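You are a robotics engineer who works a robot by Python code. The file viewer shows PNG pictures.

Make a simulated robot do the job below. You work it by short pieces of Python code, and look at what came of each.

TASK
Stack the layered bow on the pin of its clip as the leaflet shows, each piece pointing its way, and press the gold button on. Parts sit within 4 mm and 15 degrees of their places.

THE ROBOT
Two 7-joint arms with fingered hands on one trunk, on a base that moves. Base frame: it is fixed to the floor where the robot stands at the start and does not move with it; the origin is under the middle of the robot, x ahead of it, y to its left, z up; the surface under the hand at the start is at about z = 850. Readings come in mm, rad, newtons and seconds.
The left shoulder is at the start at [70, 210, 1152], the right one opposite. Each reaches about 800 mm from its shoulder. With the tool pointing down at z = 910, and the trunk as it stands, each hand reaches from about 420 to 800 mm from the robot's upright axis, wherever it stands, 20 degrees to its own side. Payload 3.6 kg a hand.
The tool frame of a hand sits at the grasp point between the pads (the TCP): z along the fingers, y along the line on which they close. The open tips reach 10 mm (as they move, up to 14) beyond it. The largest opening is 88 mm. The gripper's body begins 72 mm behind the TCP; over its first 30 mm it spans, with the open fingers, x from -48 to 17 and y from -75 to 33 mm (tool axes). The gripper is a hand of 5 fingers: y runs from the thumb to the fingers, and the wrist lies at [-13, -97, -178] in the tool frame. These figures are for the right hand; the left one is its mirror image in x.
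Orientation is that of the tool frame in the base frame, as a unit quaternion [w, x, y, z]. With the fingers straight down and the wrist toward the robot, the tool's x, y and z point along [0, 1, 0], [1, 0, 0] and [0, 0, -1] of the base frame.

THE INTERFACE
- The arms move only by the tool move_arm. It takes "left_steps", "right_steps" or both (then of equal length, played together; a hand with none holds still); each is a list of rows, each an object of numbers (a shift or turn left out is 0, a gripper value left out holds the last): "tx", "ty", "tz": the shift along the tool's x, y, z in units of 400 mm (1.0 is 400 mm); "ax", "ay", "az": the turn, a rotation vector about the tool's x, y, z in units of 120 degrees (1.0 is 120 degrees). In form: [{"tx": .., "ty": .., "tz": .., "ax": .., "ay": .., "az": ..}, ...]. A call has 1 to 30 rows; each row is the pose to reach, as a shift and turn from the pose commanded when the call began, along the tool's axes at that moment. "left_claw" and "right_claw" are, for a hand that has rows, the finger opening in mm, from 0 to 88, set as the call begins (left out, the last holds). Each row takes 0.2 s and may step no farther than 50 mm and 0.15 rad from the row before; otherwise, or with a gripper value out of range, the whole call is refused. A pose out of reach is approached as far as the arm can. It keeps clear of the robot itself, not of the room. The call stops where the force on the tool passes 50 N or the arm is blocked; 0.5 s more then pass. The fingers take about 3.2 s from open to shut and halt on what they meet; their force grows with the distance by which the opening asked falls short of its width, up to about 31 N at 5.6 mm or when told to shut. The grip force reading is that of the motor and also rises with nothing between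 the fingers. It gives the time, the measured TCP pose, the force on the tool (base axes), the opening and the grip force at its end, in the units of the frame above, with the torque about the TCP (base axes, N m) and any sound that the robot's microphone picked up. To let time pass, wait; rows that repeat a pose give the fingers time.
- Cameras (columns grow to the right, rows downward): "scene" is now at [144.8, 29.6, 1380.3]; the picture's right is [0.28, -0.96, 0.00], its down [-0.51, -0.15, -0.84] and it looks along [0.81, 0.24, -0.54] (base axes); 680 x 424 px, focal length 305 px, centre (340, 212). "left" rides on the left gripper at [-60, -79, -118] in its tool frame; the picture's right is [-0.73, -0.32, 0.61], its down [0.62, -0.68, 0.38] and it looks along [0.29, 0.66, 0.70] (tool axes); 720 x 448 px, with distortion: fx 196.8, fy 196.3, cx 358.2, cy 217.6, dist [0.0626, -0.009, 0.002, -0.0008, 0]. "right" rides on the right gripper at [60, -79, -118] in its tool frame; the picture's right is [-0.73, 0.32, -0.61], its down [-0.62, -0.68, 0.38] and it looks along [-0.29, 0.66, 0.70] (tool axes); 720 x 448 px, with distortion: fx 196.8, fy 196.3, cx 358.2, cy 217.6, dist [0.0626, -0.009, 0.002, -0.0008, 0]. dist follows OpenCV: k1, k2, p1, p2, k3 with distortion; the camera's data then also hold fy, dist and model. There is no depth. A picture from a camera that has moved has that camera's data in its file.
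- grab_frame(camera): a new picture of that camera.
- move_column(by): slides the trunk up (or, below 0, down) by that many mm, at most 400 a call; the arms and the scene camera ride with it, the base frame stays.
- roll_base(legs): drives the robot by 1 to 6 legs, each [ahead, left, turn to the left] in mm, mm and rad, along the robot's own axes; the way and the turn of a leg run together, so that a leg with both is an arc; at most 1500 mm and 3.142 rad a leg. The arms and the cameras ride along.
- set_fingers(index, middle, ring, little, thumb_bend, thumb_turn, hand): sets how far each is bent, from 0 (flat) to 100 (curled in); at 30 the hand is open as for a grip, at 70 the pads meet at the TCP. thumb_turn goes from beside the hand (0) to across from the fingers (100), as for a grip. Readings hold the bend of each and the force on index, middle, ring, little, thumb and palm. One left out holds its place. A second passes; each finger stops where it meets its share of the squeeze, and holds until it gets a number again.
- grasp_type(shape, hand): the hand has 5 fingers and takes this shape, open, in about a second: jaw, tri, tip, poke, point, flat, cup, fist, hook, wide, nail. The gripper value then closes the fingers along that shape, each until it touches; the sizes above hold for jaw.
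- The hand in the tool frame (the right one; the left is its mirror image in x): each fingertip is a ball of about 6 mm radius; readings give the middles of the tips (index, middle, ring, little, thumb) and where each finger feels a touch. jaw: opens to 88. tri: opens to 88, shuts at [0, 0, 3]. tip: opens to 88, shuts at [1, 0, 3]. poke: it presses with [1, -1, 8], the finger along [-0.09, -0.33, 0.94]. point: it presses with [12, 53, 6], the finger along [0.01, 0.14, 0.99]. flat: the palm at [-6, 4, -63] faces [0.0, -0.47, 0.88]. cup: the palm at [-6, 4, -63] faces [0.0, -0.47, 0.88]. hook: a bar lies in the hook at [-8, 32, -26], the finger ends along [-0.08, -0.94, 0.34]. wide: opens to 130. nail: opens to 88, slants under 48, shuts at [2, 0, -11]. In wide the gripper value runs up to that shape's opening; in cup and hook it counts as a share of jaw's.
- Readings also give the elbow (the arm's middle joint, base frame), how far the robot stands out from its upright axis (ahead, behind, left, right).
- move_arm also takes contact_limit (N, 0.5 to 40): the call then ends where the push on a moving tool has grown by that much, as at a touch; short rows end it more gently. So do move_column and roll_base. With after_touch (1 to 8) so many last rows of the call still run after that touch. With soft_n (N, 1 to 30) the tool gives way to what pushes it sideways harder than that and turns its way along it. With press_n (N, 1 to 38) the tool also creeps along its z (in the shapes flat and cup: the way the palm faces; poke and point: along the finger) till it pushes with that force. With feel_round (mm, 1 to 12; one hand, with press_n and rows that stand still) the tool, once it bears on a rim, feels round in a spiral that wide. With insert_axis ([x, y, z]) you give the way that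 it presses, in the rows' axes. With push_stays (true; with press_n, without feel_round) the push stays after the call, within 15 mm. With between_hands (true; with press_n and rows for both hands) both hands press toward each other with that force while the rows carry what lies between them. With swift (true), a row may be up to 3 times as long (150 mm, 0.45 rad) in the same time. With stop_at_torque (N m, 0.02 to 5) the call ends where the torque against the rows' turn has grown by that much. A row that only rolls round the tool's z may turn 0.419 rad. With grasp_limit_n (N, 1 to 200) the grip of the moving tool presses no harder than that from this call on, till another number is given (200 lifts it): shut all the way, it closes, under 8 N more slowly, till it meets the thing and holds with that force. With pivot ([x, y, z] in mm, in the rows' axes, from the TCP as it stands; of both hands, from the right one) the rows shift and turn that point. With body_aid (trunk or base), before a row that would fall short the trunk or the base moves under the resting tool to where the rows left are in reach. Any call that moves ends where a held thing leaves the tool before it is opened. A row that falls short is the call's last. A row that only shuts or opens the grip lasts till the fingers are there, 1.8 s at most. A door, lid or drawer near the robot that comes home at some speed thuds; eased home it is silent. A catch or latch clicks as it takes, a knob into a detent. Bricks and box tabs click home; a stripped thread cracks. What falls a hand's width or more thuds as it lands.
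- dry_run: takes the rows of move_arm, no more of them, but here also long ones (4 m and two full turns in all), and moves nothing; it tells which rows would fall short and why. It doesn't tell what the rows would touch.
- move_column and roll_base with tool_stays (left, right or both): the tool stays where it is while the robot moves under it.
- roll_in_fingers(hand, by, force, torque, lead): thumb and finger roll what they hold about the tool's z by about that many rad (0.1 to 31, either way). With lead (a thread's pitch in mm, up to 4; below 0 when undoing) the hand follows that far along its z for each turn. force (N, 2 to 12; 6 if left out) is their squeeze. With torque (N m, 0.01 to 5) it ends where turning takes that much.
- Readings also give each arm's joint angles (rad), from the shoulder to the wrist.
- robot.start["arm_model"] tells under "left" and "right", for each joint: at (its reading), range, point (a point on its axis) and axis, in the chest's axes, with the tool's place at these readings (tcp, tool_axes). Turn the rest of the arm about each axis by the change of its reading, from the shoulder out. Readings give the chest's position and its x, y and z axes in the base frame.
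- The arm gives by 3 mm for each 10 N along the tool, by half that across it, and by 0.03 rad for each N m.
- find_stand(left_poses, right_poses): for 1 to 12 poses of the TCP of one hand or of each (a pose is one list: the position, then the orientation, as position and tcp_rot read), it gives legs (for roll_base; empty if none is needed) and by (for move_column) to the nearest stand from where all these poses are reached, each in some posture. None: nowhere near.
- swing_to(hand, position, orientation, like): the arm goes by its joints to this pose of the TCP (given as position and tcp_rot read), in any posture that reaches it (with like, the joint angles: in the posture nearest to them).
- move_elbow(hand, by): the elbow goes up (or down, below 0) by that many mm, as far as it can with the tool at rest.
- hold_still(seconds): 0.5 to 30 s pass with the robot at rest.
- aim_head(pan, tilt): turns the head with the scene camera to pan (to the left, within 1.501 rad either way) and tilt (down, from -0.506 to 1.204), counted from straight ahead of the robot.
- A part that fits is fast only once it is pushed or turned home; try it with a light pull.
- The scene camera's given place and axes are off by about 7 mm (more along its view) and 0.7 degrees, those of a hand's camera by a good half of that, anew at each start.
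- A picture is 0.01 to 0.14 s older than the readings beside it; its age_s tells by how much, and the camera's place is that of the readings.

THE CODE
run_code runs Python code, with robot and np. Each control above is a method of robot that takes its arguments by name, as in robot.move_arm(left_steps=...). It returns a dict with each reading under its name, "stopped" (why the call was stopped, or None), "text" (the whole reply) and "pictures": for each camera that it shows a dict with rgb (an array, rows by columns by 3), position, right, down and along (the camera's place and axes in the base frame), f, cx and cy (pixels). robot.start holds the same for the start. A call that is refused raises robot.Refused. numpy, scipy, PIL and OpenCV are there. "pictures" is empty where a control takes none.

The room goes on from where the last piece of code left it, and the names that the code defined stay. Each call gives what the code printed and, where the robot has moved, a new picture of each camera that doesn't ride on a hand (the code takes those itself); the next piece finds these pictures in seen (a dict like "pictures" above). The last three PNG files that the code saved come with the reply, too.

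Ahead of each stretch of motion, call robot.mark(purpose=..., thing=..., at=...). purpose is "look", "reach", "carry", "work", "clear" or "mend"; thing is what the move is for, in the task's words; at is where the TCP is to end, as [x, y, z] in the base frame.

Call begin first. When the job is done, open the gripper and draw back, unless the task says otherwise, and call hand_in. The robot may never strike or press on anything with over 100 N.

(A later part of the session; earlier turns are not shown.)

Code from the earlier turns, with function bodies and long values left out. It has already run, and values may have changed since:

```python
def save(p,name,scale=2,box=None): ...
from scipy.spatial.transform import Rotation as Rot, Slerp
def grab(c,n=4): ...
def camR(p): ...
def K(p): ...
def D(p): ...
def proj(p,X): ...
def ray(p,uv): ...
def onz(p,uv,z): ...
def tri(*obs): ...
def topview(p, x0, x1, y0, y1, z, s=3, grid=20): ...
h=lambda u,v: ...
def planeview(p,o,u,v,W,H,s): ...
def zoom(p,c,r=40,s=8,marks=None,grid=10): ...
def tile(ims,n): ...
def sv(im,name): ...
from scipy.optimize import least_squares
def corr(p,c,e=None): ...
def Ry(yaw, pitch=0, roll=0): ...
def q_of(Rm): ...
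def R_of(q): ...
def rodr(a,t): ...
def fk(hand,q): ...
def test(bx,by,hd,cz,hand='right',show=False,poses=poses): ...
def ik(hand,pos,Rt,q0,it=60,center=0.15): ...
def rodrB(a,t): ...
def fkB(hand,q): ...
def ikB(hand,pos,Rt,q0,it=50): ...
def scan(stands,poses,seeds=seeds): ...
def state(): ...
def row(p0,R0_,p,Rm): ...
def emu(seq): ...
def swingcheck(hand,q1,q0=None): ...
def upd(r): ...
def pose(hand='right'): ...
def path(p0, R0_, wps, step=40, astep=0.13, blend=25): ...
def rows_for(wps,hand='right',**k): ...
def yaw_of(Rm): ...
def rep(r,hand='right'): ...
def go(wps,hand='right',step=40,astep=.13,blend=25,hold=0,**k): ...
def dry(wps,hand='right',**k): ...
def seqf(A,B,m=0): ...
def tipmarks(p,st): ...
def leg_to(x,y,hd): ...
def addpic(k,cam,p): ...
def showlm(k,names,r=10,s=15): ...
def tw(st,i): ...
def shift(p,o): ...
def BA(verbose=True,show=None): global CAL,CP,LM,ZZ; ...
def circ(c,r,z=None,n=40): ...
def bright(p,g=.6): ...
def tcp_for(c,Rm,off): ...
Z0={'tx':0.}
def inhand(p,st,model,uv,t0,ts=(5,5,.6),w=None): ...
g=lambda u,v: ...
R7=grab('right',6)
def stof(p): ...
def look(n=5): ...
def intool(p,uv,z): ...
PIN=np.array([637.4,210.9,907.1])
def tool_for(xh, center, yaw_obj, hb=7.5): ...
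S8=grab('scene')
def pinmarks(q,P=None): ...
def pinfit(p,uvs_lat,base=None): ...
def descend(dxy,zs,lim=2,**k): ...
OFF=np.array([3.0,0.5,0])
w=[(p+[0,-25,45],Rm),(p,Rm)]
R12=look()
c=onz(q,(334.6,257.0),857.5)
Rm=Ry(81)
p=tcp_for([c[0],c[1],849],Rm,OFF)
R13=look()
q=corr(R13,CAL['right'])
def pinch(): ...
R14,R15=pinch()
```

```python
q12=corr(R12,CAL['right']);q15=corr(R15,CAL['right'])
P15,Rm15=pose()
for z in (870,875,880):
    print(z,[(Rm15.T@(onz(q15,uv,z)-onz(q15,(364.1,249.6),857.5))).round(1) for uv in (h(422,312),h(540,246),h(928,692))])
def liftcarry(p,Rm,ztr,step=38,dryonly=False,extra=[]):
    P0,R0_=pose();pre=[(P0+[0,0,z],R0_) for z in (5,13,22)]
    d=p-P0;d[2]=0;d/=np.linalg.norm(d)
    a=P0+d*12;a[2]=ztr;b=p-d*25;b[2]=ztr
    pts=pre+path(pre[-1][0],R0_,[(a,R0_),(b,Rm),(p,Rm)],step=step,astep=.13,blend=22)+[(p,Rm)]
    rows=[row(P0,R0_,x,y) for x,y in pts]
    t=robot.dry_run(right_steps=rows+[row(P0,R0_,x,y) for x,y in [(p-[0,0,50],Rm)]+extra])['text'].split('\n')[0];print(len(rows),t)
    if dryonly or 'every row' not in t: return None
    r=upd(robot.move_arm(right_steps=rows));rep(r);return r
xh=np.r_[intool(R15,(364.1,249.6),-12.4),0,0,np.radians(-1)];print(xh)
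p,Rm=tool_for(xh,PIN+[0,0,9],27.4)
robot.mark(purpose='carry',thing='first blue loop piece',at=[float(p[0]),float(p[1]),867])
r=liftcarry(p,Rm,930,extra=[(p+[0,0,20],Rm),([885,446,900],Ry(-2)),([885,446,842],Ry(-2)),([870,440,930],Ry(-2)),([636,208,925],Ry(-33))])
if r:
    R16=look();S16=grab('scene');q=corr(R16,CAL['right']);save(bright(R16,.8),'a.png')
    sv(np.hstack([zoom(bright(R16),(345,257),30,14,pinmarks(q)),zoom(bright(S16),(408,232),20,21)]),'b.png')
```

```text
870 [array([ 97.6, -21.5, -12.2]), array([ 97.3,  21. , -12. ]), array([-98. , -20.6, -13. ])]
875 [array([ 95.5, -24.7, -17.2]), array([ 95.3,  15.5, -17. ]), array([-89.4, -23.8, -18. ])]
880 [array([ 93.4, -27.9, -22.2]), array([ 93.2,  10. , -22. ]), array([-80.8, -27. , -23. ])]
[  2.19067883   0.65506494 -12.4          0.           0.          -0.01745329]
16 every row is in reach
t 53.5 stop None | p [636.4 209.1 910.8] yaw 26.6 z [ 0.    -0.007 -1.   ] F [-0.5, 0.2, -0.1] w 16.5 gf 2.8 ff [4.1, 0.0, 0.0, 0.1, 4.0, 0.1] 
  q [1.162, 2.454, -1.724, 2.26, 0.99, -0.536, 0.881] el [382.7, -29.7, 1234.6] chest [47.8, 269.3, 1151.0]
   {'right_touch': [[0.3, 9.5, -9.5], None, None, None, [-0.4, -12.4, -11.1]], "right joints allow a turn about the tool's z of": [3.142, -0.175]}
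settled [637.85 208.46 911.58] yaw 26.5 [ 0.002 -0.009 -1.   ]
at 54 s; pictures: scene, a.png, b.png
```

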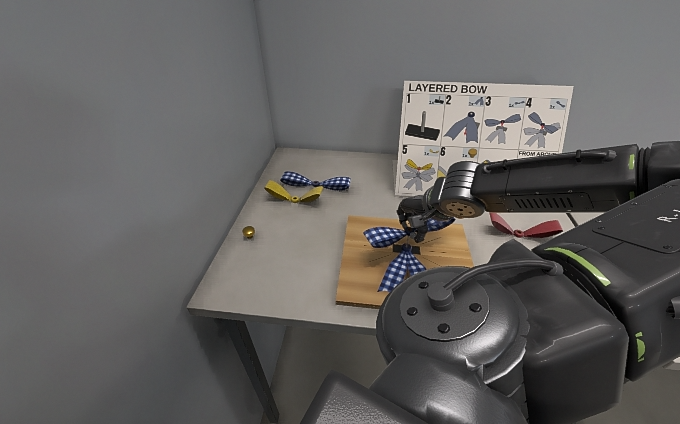

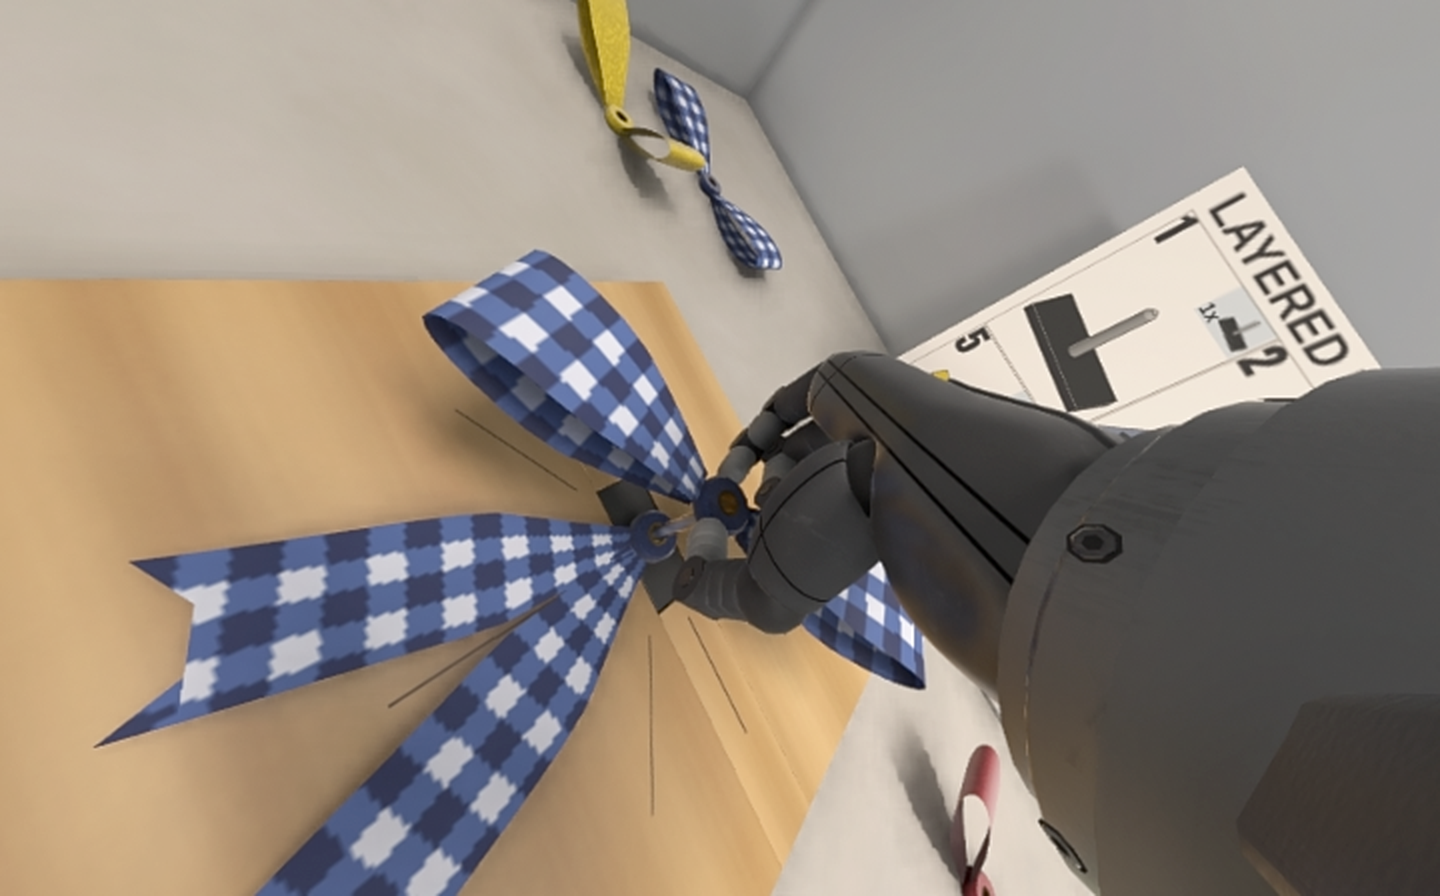

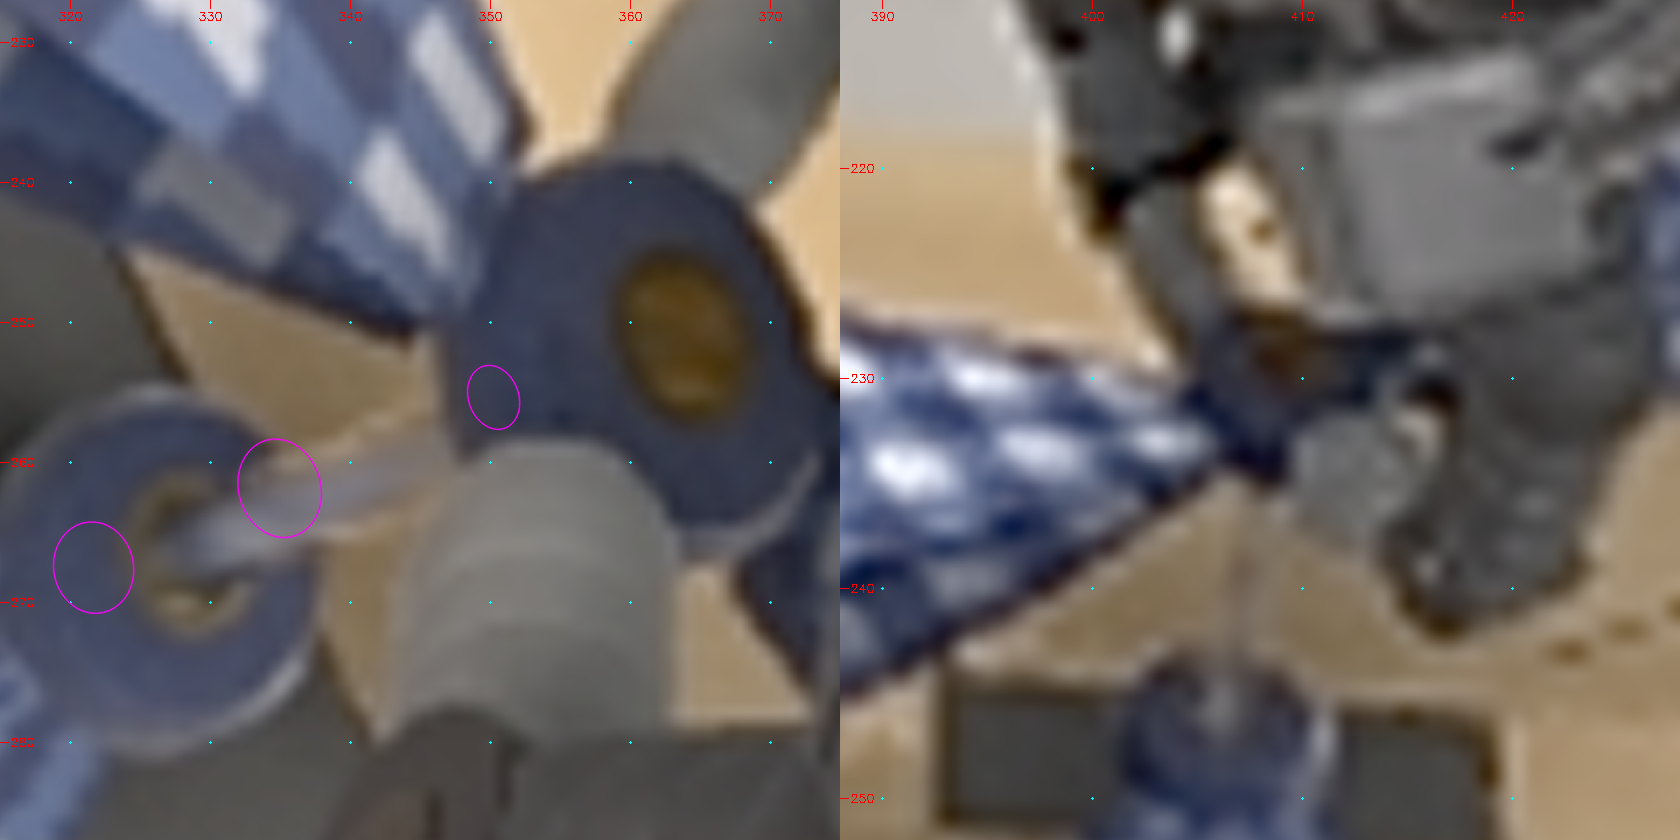

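```python
A0=-2.6
for a in (60,90,120,180,240,270,300):
    for nm,rr in (('i',40),('o',95)):
        t=np.radians(a+A0);LM[f'g{a}{nm}']=np.array([PIN[0]+rr*np.cos(t),PIN[1]+rr*np.sin(t),862.])
GL={k:v for k,v in LM.items()}
addpic('R16','right',R16)
sv(tile(showlm('R16',['g120i','g120o','g180o','g240i','g240o','g270i','g270o','bBL','yellow','lTL'],8,18),5),'a.png')
sv(tile(showlm('R7',['g180i','g180o','g240i','g270i','g300i','g60i','g120i'],8,18),4),'b.png')
```

```text
R16 g120i [285.6 243. ]
R16 g120o [224.6 202.5]
R16 g180o [190.3 350.5]
R16 g240i [322.3 316. ]
R16 g240o [322.9 405.5]
R16 g270i [341.6 306.8]
R16 g270o [370.5 364.8]
R16 bBL [329.3 139.1]
R16 yellow [309.1  56.9]
R16 lTL [617.1  82.1]
R7 g180i [189.6 326.2]
R7 g180o [ 40.2 338.3]
R7 g240i [210.2 387.2]
R7 g270i [244.1 389.4]
R7 g300i [276.  372.2]
R7 g60i [287.8 276.6]
R7 g120i [238.1 273.8]
at 54 s; pictures: a.png, b.png
```

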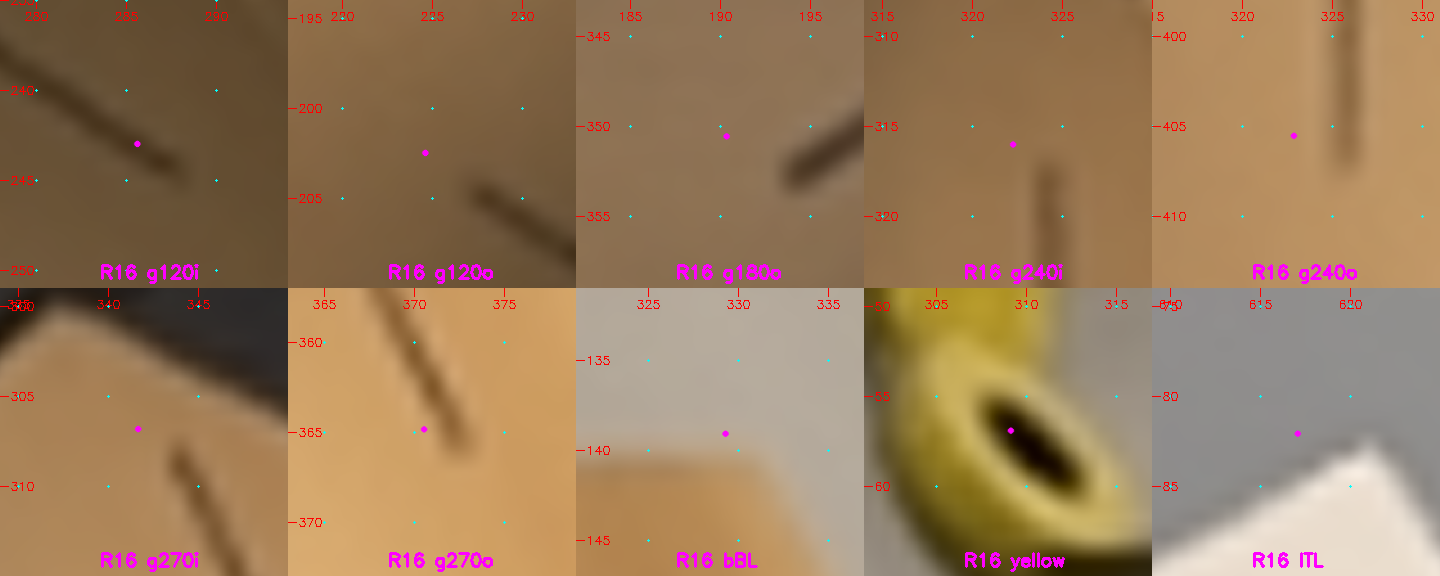

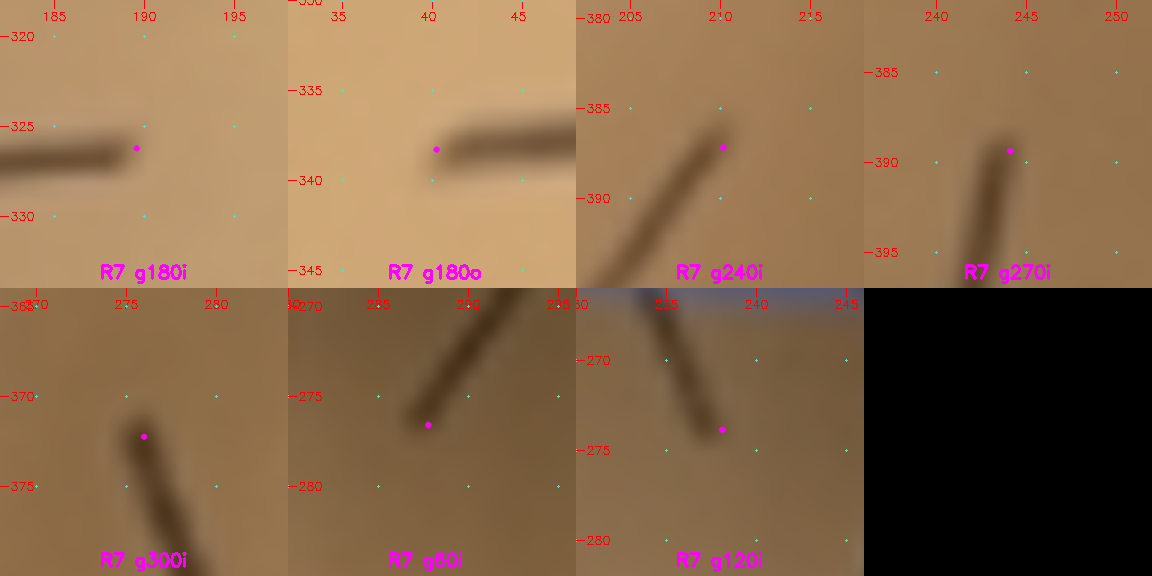

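```python
def locate(p,obs):
    ns=list(obs);X=np.array([GL[n] for n in ns]);uv=np.array([obs[n] for n in ns]);w=np.array([1 if n[0]=='g' or n[:3]=='pin' else .4 for n in ns])[:,None]
    f=lambda e:np.r_[((proj(corr(p,CAL['right'],e),X)-uv)*w).ravel()/.3,e[:3]/2.5,e[3:]/.006]
    s=least_squares(f,np.zeros(6),x_scale=[1,1,1,.003,.003,.003]);q=corr(p,CAL['right'],s.x)
    print('cam shift',(camR(p)@s.x[:3]).round(2),np.degrees(s.x[3:]).round(2),'res',(proj(q,X)-uv).round(1).tolist());return q
def hubworld(p,q,uv,z):
    t=intool(p,uv,z);st=stof(p);X=np.array(st['right_position'])+R_of(st['right_tcp_rot'])@t
    d=np.linalg.norm(X-corr(p,CAL['right'])['position']);return q['position']+d*ray(q,uv)
q7=locate(R7,dict(g180i=(189.3,326.6),g180o=(40.4,338.3),g240i=(210.0,386.4),g270i=(243.7,388.9),g300i=(275.6,371.4),g60i=(286.9,276.6),g120i=(237.6,274.3),bBL=(351.5,203.7),bFL=(35.4,96.2),yellow=(370.8,146.3)))
PT=onz(q7,(276.4,317.7),907.1);print('pin top in guide frame',PT)
q16=locate(R16,dict(g120i=(288.2,244.7),g120o=(227.1,204.3),g180o=(193.6,353.3),g240i=(324.3,317.0),g240o=(325.8,407.5),g270i=(343.7,307.9),g270o=(372.7,366.2),bBL=(331.3,140.2),yellow=(310.4,57.8),lTL=(621.2,82.6)))
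for z in (-12.4,-11.8,-11.2): print(z,hubworld(R16,q16,(363.8,251.0),z))
print('tails eyelet',onz(q16,(328.4,266.4),869.5))
qs=corr(S16,CAL['scene']);print('scene hub',onz(qs,(409.3,228.8),923),'earlier (tails, before a shift of -1.5,+0.5)',onz(corr(S8,CAL['scene']),(409.7,228.9),923))
Mb=np.array([[0,0,0],[97.5,-21.3,-12.2],[97.5,21.2,-12.2],[-97.5,-21.2,-12.6]])
x15=inhand(R15,stof(R15),Mb,np.array([(364.1,249.6),h(422,312),h(540,246),h(928,692)]),[2,1,-12.4],w=[2,.5,.3,.5])
x16=inhand(R16,stof(R16),Mb,np.array([(363.8,251.0),h(422,318),h(539,249),h(925,690)]),[2,1,-11.8],w=[2,.5,.3,.5])
```

```text
cam shift [-0.6   0.51  0.97] [-0.18  0.2  -0.11] res [[0.0, -0.4], [0.1, 0.1], [-0.1, 0.3], [-0.0, -0.1], [-0.2, 0.3], [0.3, 0.0], [0.0, -0.3], [-0.5, 0.0], [-0.4, 0.6], [-0.1, 0.0]]
pin top in guide frame [637.71667969 210.91367615 907.1       ]
cam shift [-0.12  2.28 -0.49] [-0.15 -0.14  0.01] res [[-0.4, -0.2], [-0.0, -0.1], [0.2, -0.3], [0.3, 0.6], [-0.2, -0.1], [0.1, 0.3], [0.1, 0.2], [-0.5, -0.5], [0.1, -0.7], [-0.7, -0.7]]
-12.4 [635.98647957 212.27605609 923.15129302]
-11.8 [636.54325395 212.16574214 922.55145382]
-11.2 [637.10002834 212.05542819 921.95161462]
tails eyelet [638.23925357 211.21237404 869.5       ]
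scene hub [638.11811154 211.17184854 923.        ] earlier (tails, before a shift of -1.5,+0.5) [638.21930607 210.26357823 923.        ]
in hand [  2.35   0.44 -12.66] rot deg [ 0.8 -0.2 -0.2] res px [-0.  -0.   0.1  0.  -0.2 -0.  -0.   0. ]
in hand [  1.64  -0.   -11.76] rot deg [ 1.4  0.4 -0.9] res px [ 0.  -0.   0.  -0.  -0.2  0.1 -0.1  0.1]
at 54 s; pictures: none, as the robot has not moved
```

```python
PT=np.array([637.8,211.0,907.1])
r=descend([1.1,-1.3],[2.5,5,6.5,7.5,8.5,9.5,10.5,11.5,13,15,18,22,26.5,31,35.5,39,41.5,43,44.2,45.2])
R17=look();S17=grab('scene');q=corr(R17,CAL['right'])
sv(np.hstack([zoom(bright(R17),(360,248),40,9),zoom(bright(S17),(405,245),36,10)]),'a.png');save(bright(R17,.8),'b.png')
```

```text
t 57.2 stop stopped in row 16 (right hand): the force on the tool changed by as much as was asked; the commanded pose now lies on the row's line, as far along as the tool got | p [638.2 209.1 880.1] yaw 26.6 z [ 0.    -0.007 -1.   ] F [0.2, 0.5, -0.2] w 16.7 gf 2.7 ff [4.2, 0.3, 0.1, 0.0, 4.5, 0.0] 
  q [1.243, 2.409, -1.845, 2.227, 0.859, -0.534, 0.941] el [391.1, -31.6, 1207.5] chest [47.8, 269.3, 1151.0]
   {'right_touch': [[0.0, 9.5, -9.2], [-1.8, -0.9, -29.5], None, None, [0.2, -11.7, -10.7]], "right joints allow a turn about the tool's z of": [3.142, -0.349], 'stopped in row 16 (right hand)': "the force on the tool changed by as much as was asked; the commanded pose now lies on the row's line, as far along as the tool got"}
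settled [638.27 209.16 879.65] yaw 26.6 [-0.    -0.009 -1.   ]
at 57 s; pictures: scene, a.png, b.png
```

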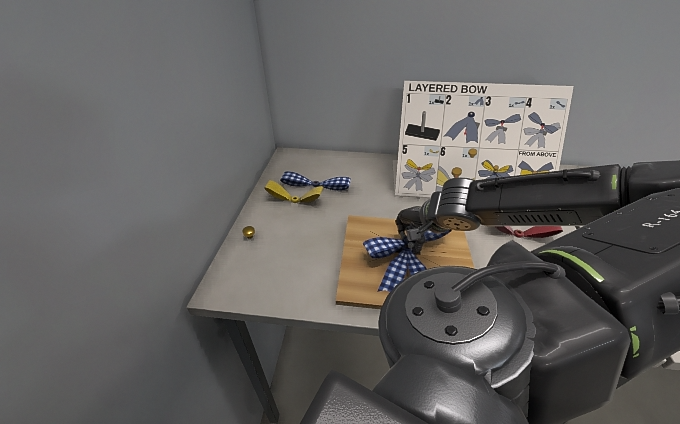

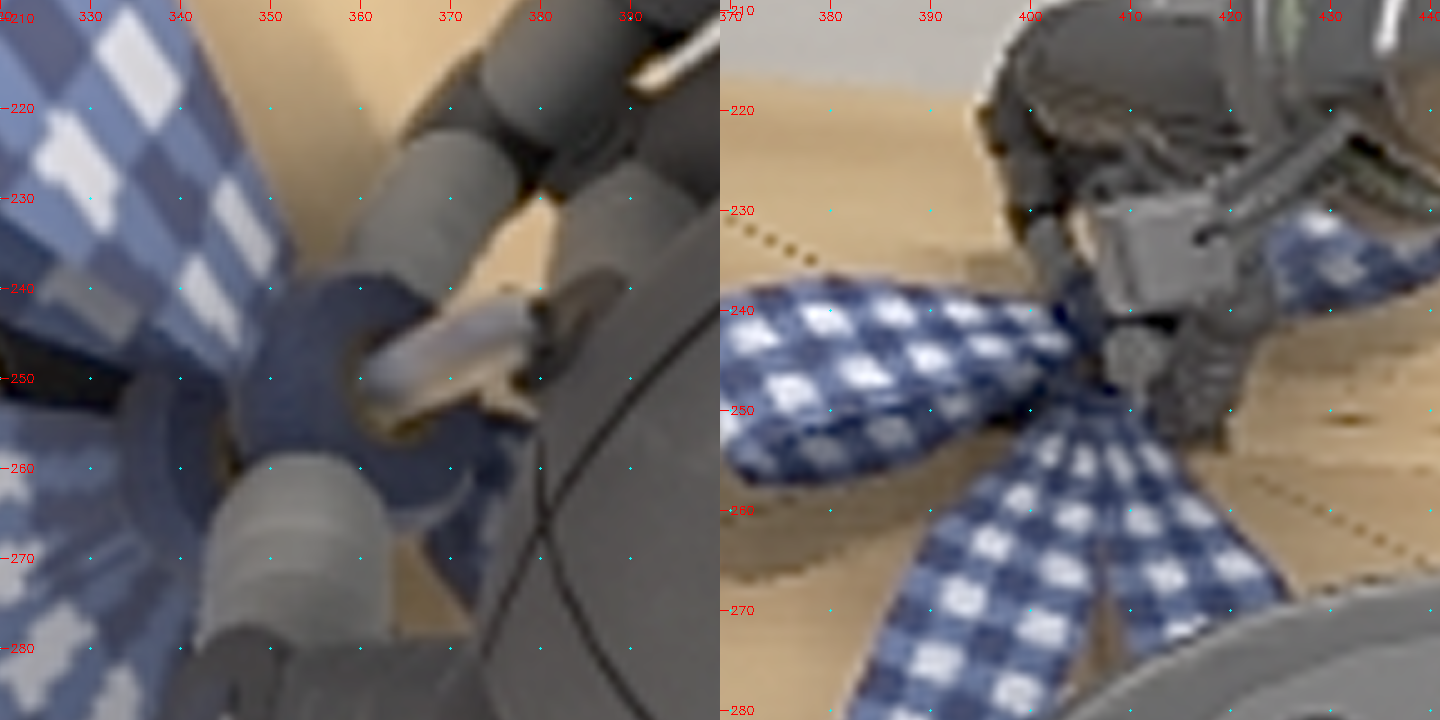

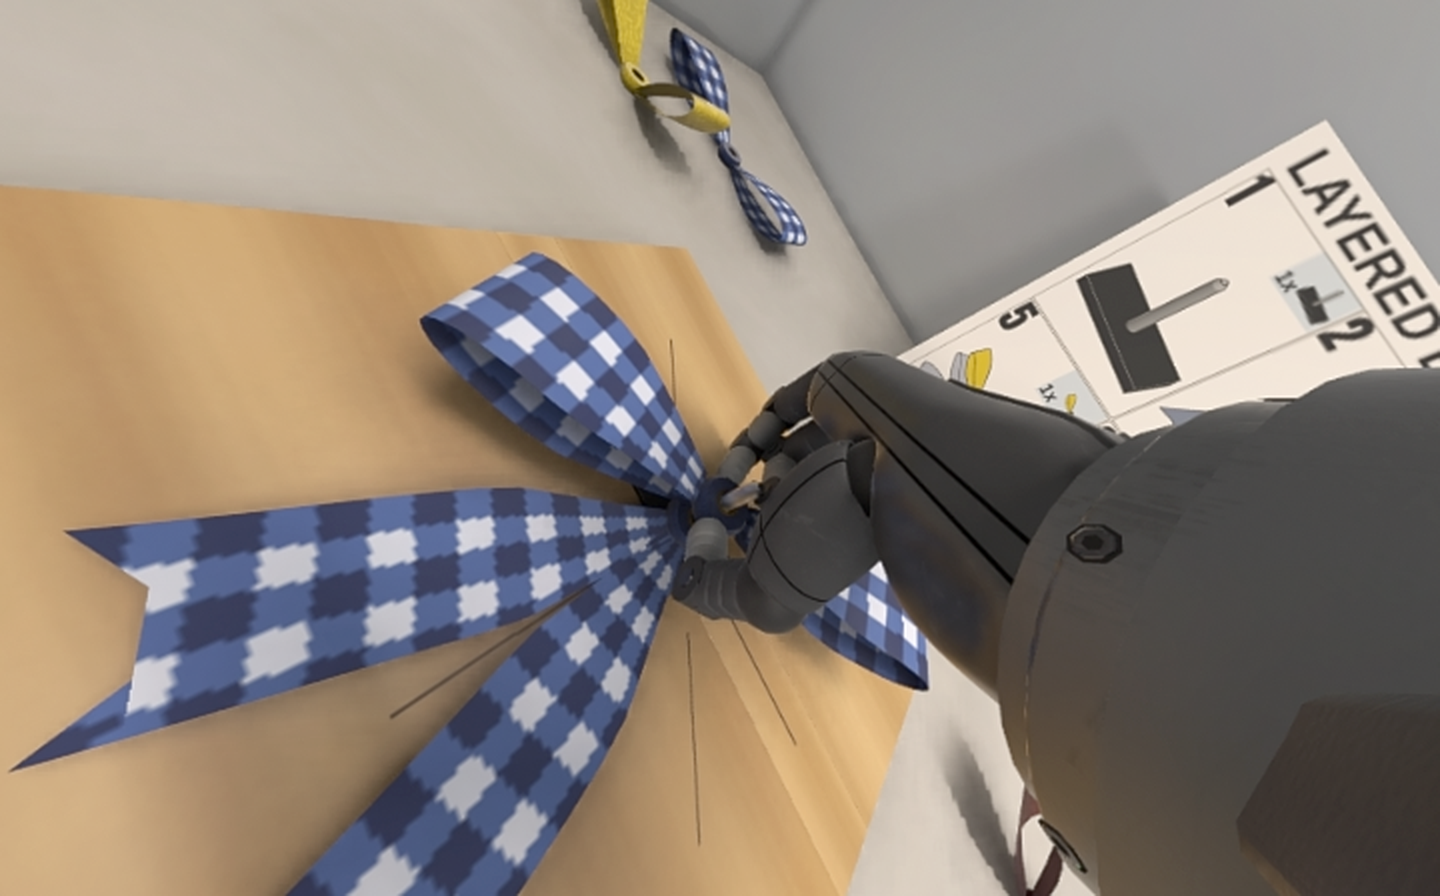

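```python
def descend_roll(dxy,zs,rolls,piv=(1.8,0,-8),lim=2,dyaw=0):
    P0,Rm=pose();piv=np.array(piv,float);c=P0+Rm@piv;rows=[]
    for z,a in zip(zs,rolls):
        Rn=Rot.from_euler('z',dyaw,degrees=True).as_matrix()@Rm@Rot.from_euler('y',a,degrees=True).as_matrix()
        rows.append(row(P0,Rm,c+[dxy[0],dxy[1],-z]-Rn@piv,Rn))
    t=robot.dry_run(right_steps=rows)['text'].split('\n')[0];print(t);assert 'every row' in t
    r=upd(robot.move_arm(right_steps=rows,contact_limit=lim));rep(r);return r
r=descend_roll([0,0],[0,0.5,2,4.5,7,9,10.5],[2,4,5,5,5,5,5])
R18=look();S18=grab('scene');q=corr(R18,CAL['right'])
sv(np.hstack([zoom(bright(R18),(360,248),40,9),zoom(bright(S18),(405,245),36,10)]),'a.png');sv(topview(q,480,740,90,330,868,s=4),'b.png')
```

```text
every row is in reach
t 59.0 stop None | p [638.6 208.8 871.5] yaw 26.3 z [-0.037  0.073 -0.997] F [-1.0, -0.6, -0.7] w 16.9 gf 2.5 ff [3.1, 0.1, 0.1, 0.1, 3.3, 0.1] 
  q [1.225, 2.4, -1.883, 2.175, 0.937, -0.408, 0.906] el [393.1, -27.8, 1212.1] chest [47.8, 269.3, 1151.0]
   {'right_touch': [[1.9, 9.9, -10.1], None, None, None, [0.3, -12.1, -10.8]], "right joints allow a turn about the tool's z of": [3.316, -0.175]}
settled [638.6  208.59 871.77] yaw 26.5 [-0.035  0.069 -0.997]
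at 59 s; pictures: scene, a.png, b.png
```

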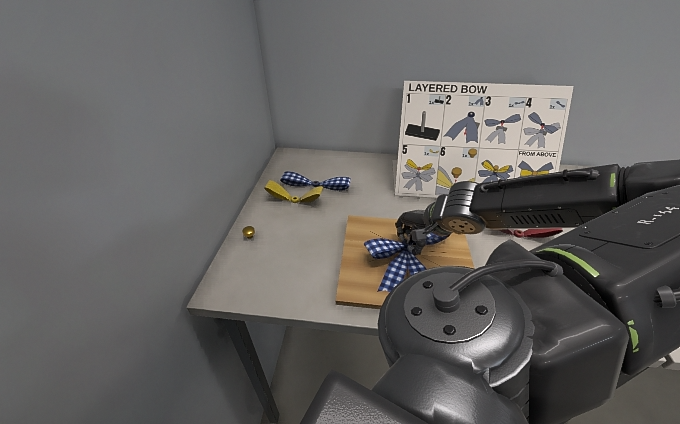

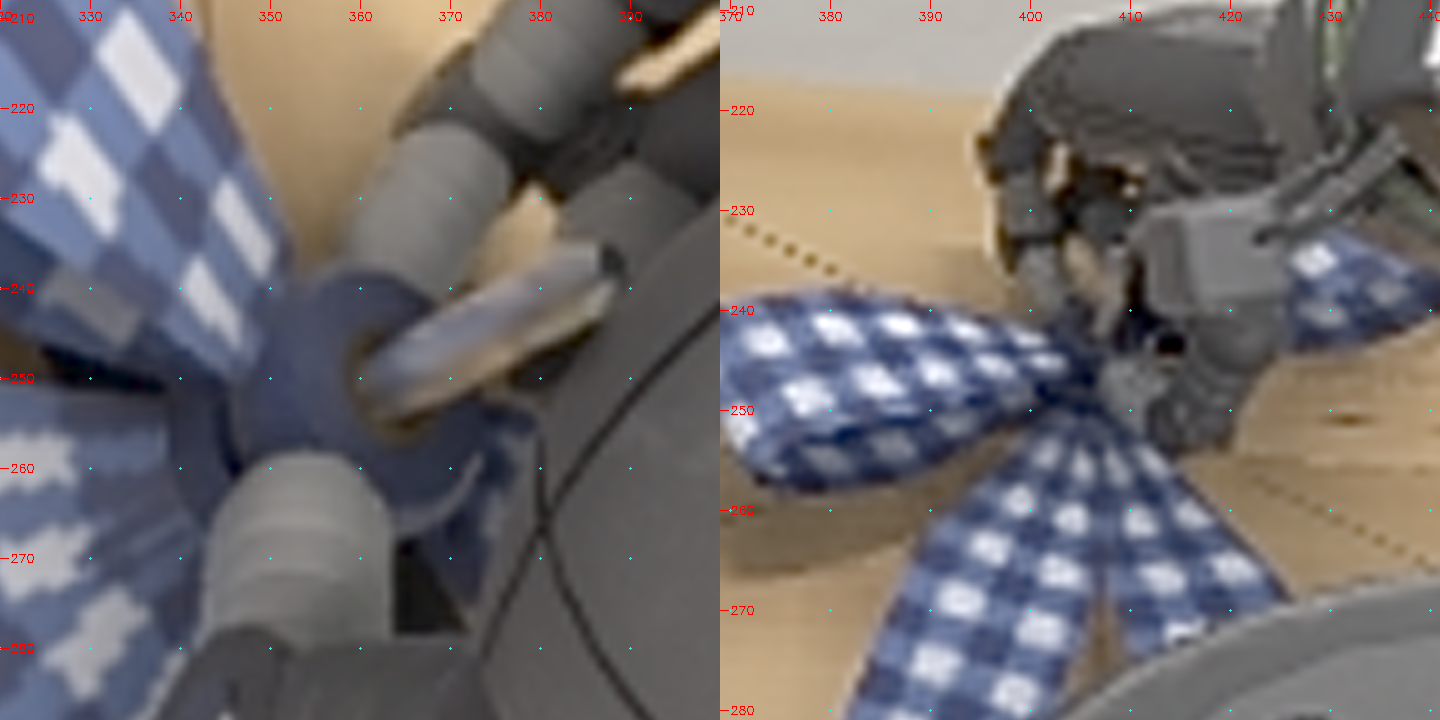

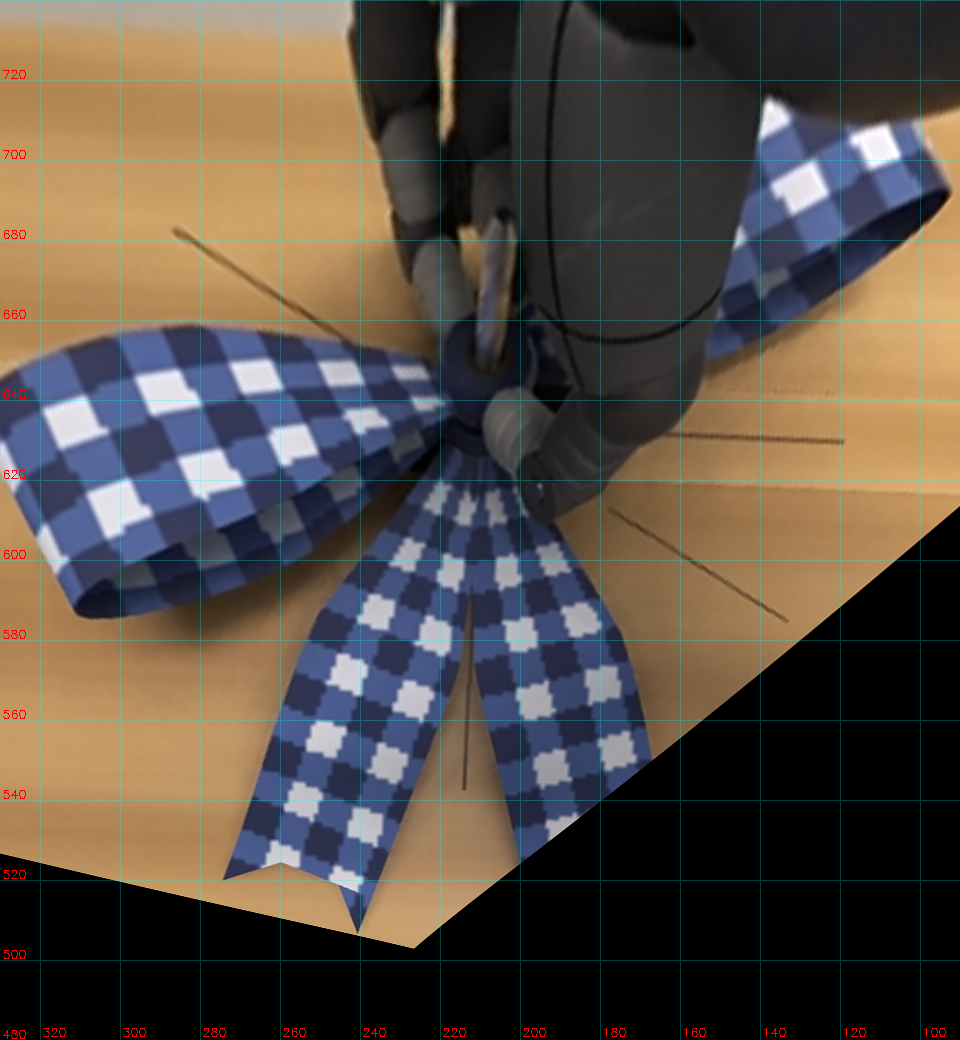

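```python
r=descend([0,0],[2,3.6,4.8])
def release(thing,ztop=930,claw=33):
    P0,Rm=pose();H=ztop-P0[2]
    robot.mark(purpose='clear',thing=thing,at=(P0+[0,0,H]).tolist())
    rows=[row(P0,Rm,P0+[0,0,z],Rm) for z in (0,0,0.5,3,10,10+(H-10)*.3,10+(H-10)*.7,H)]
    t=robot.dry_run(right_steps=rows)['text'].split('\n')[0];print(t)
    r=upd(robot.move_arm(right_steps=rows,right_claw=claw));rep(r);return r
r=release('first blue loop piece')
R19=look();q=corr(R19,CAL['right'])
sv(topview(q,480,740,90,330,878,s=4),'b.png');sv(zoom(bright(R19),(330,265),36,12),'a.png')
sv(np.hstack([topview(p,760,940,330,600,875,s=2.5) for p in (CP['R2'],CP['S7'])]),'c.png')
```

```text
t 60.2 stop stopped in row 3 (right hand): the force on the tool changed by as much as was asked; the commanded pose now lies on the row's line, as far along as the tool got | p [638.  207.4 870. ] yaw 26.3 z [-0.037  0.073 -0.997] F [0.2, -0.1, 1.8] w 16.7 gf 3.1 ff [3.8, 0.0, 0.1, 0.0, 3.5, 0.1] 
  q [1.234, 2.398, -1.895, 2.171, 0.923, -0.407, 0.909] el [392.9, -29.8, 1209.3] chest [47.6, 269.4, 1151.0]
   {'right_touch': [[0.4, 9.5, -9.0], None, None, None, [0.3, -11.8, -11.0]], "right joints allow a turn about the tool's z of": [3.316, -0.175], 'stopped in row 3 (right hand)': "the force on the tool changed by as much as was asked; the commanded pose now lies on the row's line, as far along as the tool got"}
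every row is in reach
t 63.1 stop None | p [636.9 208.7 926.8] yaw 26.3 z [-0.035  0.069 -0.997] F [0.4, -1.2, 0.6] w 32.5 gf 0.1 ff [0.0, 0.1, 0.1, 0.0, 0.0, 0.0] 
  q [0.988, 2.484, -1.658, 2.227, 1.21, -0.346, 0.798] el [380.7, -12.9, 1272.6] chest [47.7, 269.4, 1151.0]
   {"right joints allow a turn about the tool's z of": [3.316, 0.0]}
settled [637.62 207.56 925.83] yaw 26.6 [-0.037  0.068 -0.997]
at 63 s; pictures: scene, b.png, a.png, c.png
```

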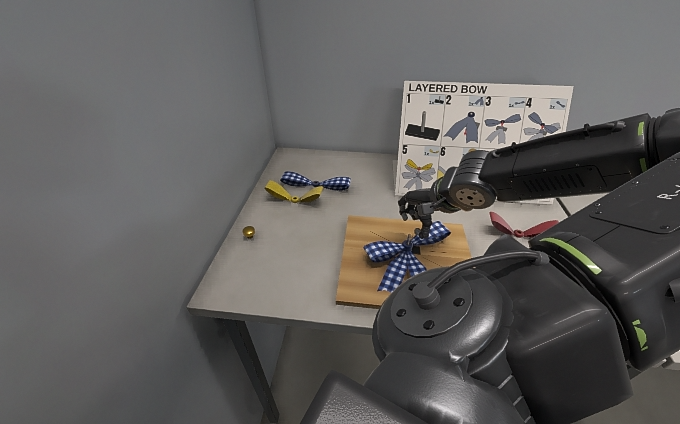

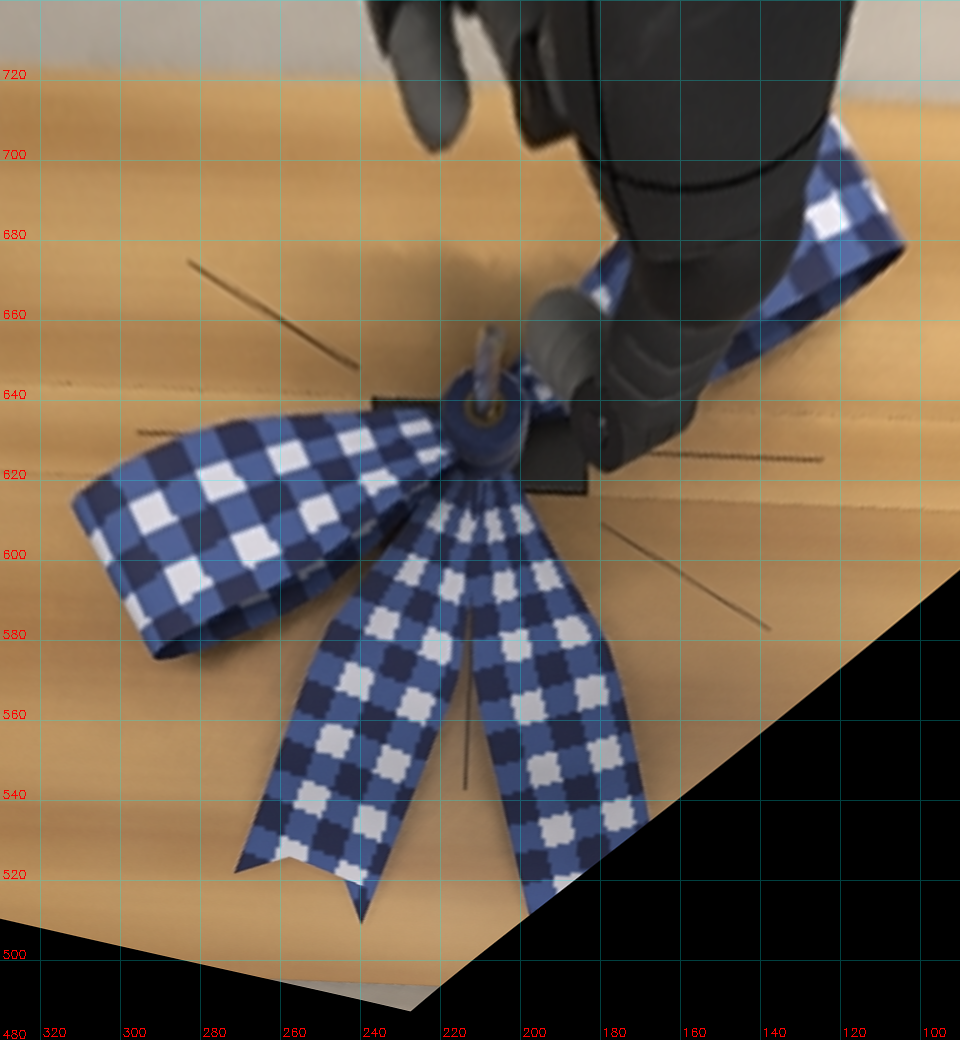

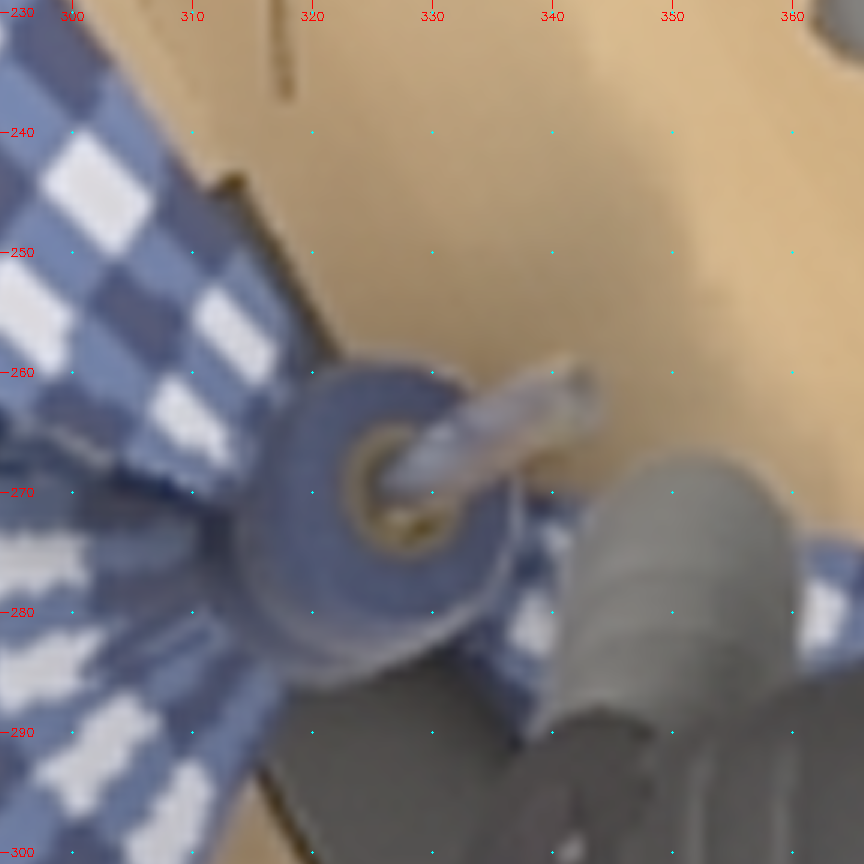

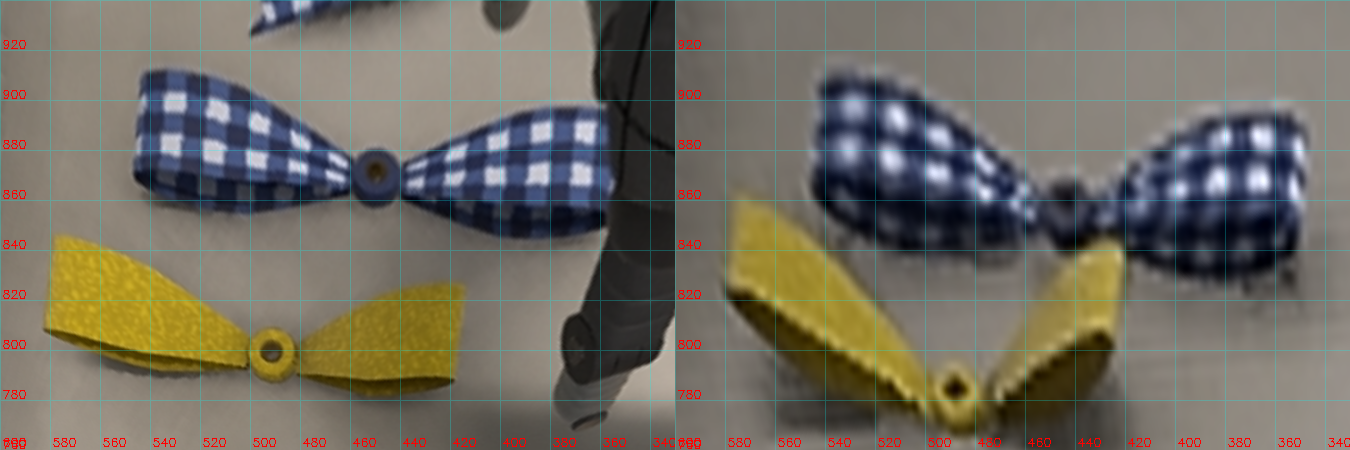

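```python
c=GL['blue2'];Rm=Ry(-4.7)
robot.mark(purpose='reach',thing='second blue loop piece',at=[float(c[0]),float(c[1]),845])
OFF=np.array([2.6,0.3,0])
p=tcp_for([c[0],c[1],885],Rm,OFF)
w=[(p+[-12,-12,45],Rm),(p,Rm)]
dry(w+[(p-[0,0,42],Rm),(p+[-10,-10,45],Rm),([650,225,930],Ry(-33)),([636,208,912],Ry(-33)),([636,208,878],Ry(-33))],step=49)
r=go(w,step=42,hold=1)
R20=look();q=corr(R20,CAL['right']);save(bright(R20,.8),'a.png')
sv(zoom(bright(R20),(338,260),30,14,[(proj(q,circ(c,4.8)),(255,0,255))]),'b.png')
```

```text
20 every row is in reach
t 66.5 stop None | p [885.9 448.1 886. ] yaw -5.1 z [-0.003  0.    -1.   ] F [0.6, 0.9, -0.1] w 32.5 gf 0.0 ff [0.1, 0.1, 0.0, 0.0, 0.0, 0.0] 
  q [1.129, 1.201, -1.192, 0.915, 0.901, -1.093, 1.098] el [571.0, 246.5, 1102.3] chest [49.3, 270.6, 1152.3]
   {"right joints allow a turn about the tool's z of": [0.524, -1.047]}
settled [885.41 446.75 886.52] yaw -4.9 [-0.002  0.001 -1.   ]
at 67 s; pictures: scene, a.png, b.png
```

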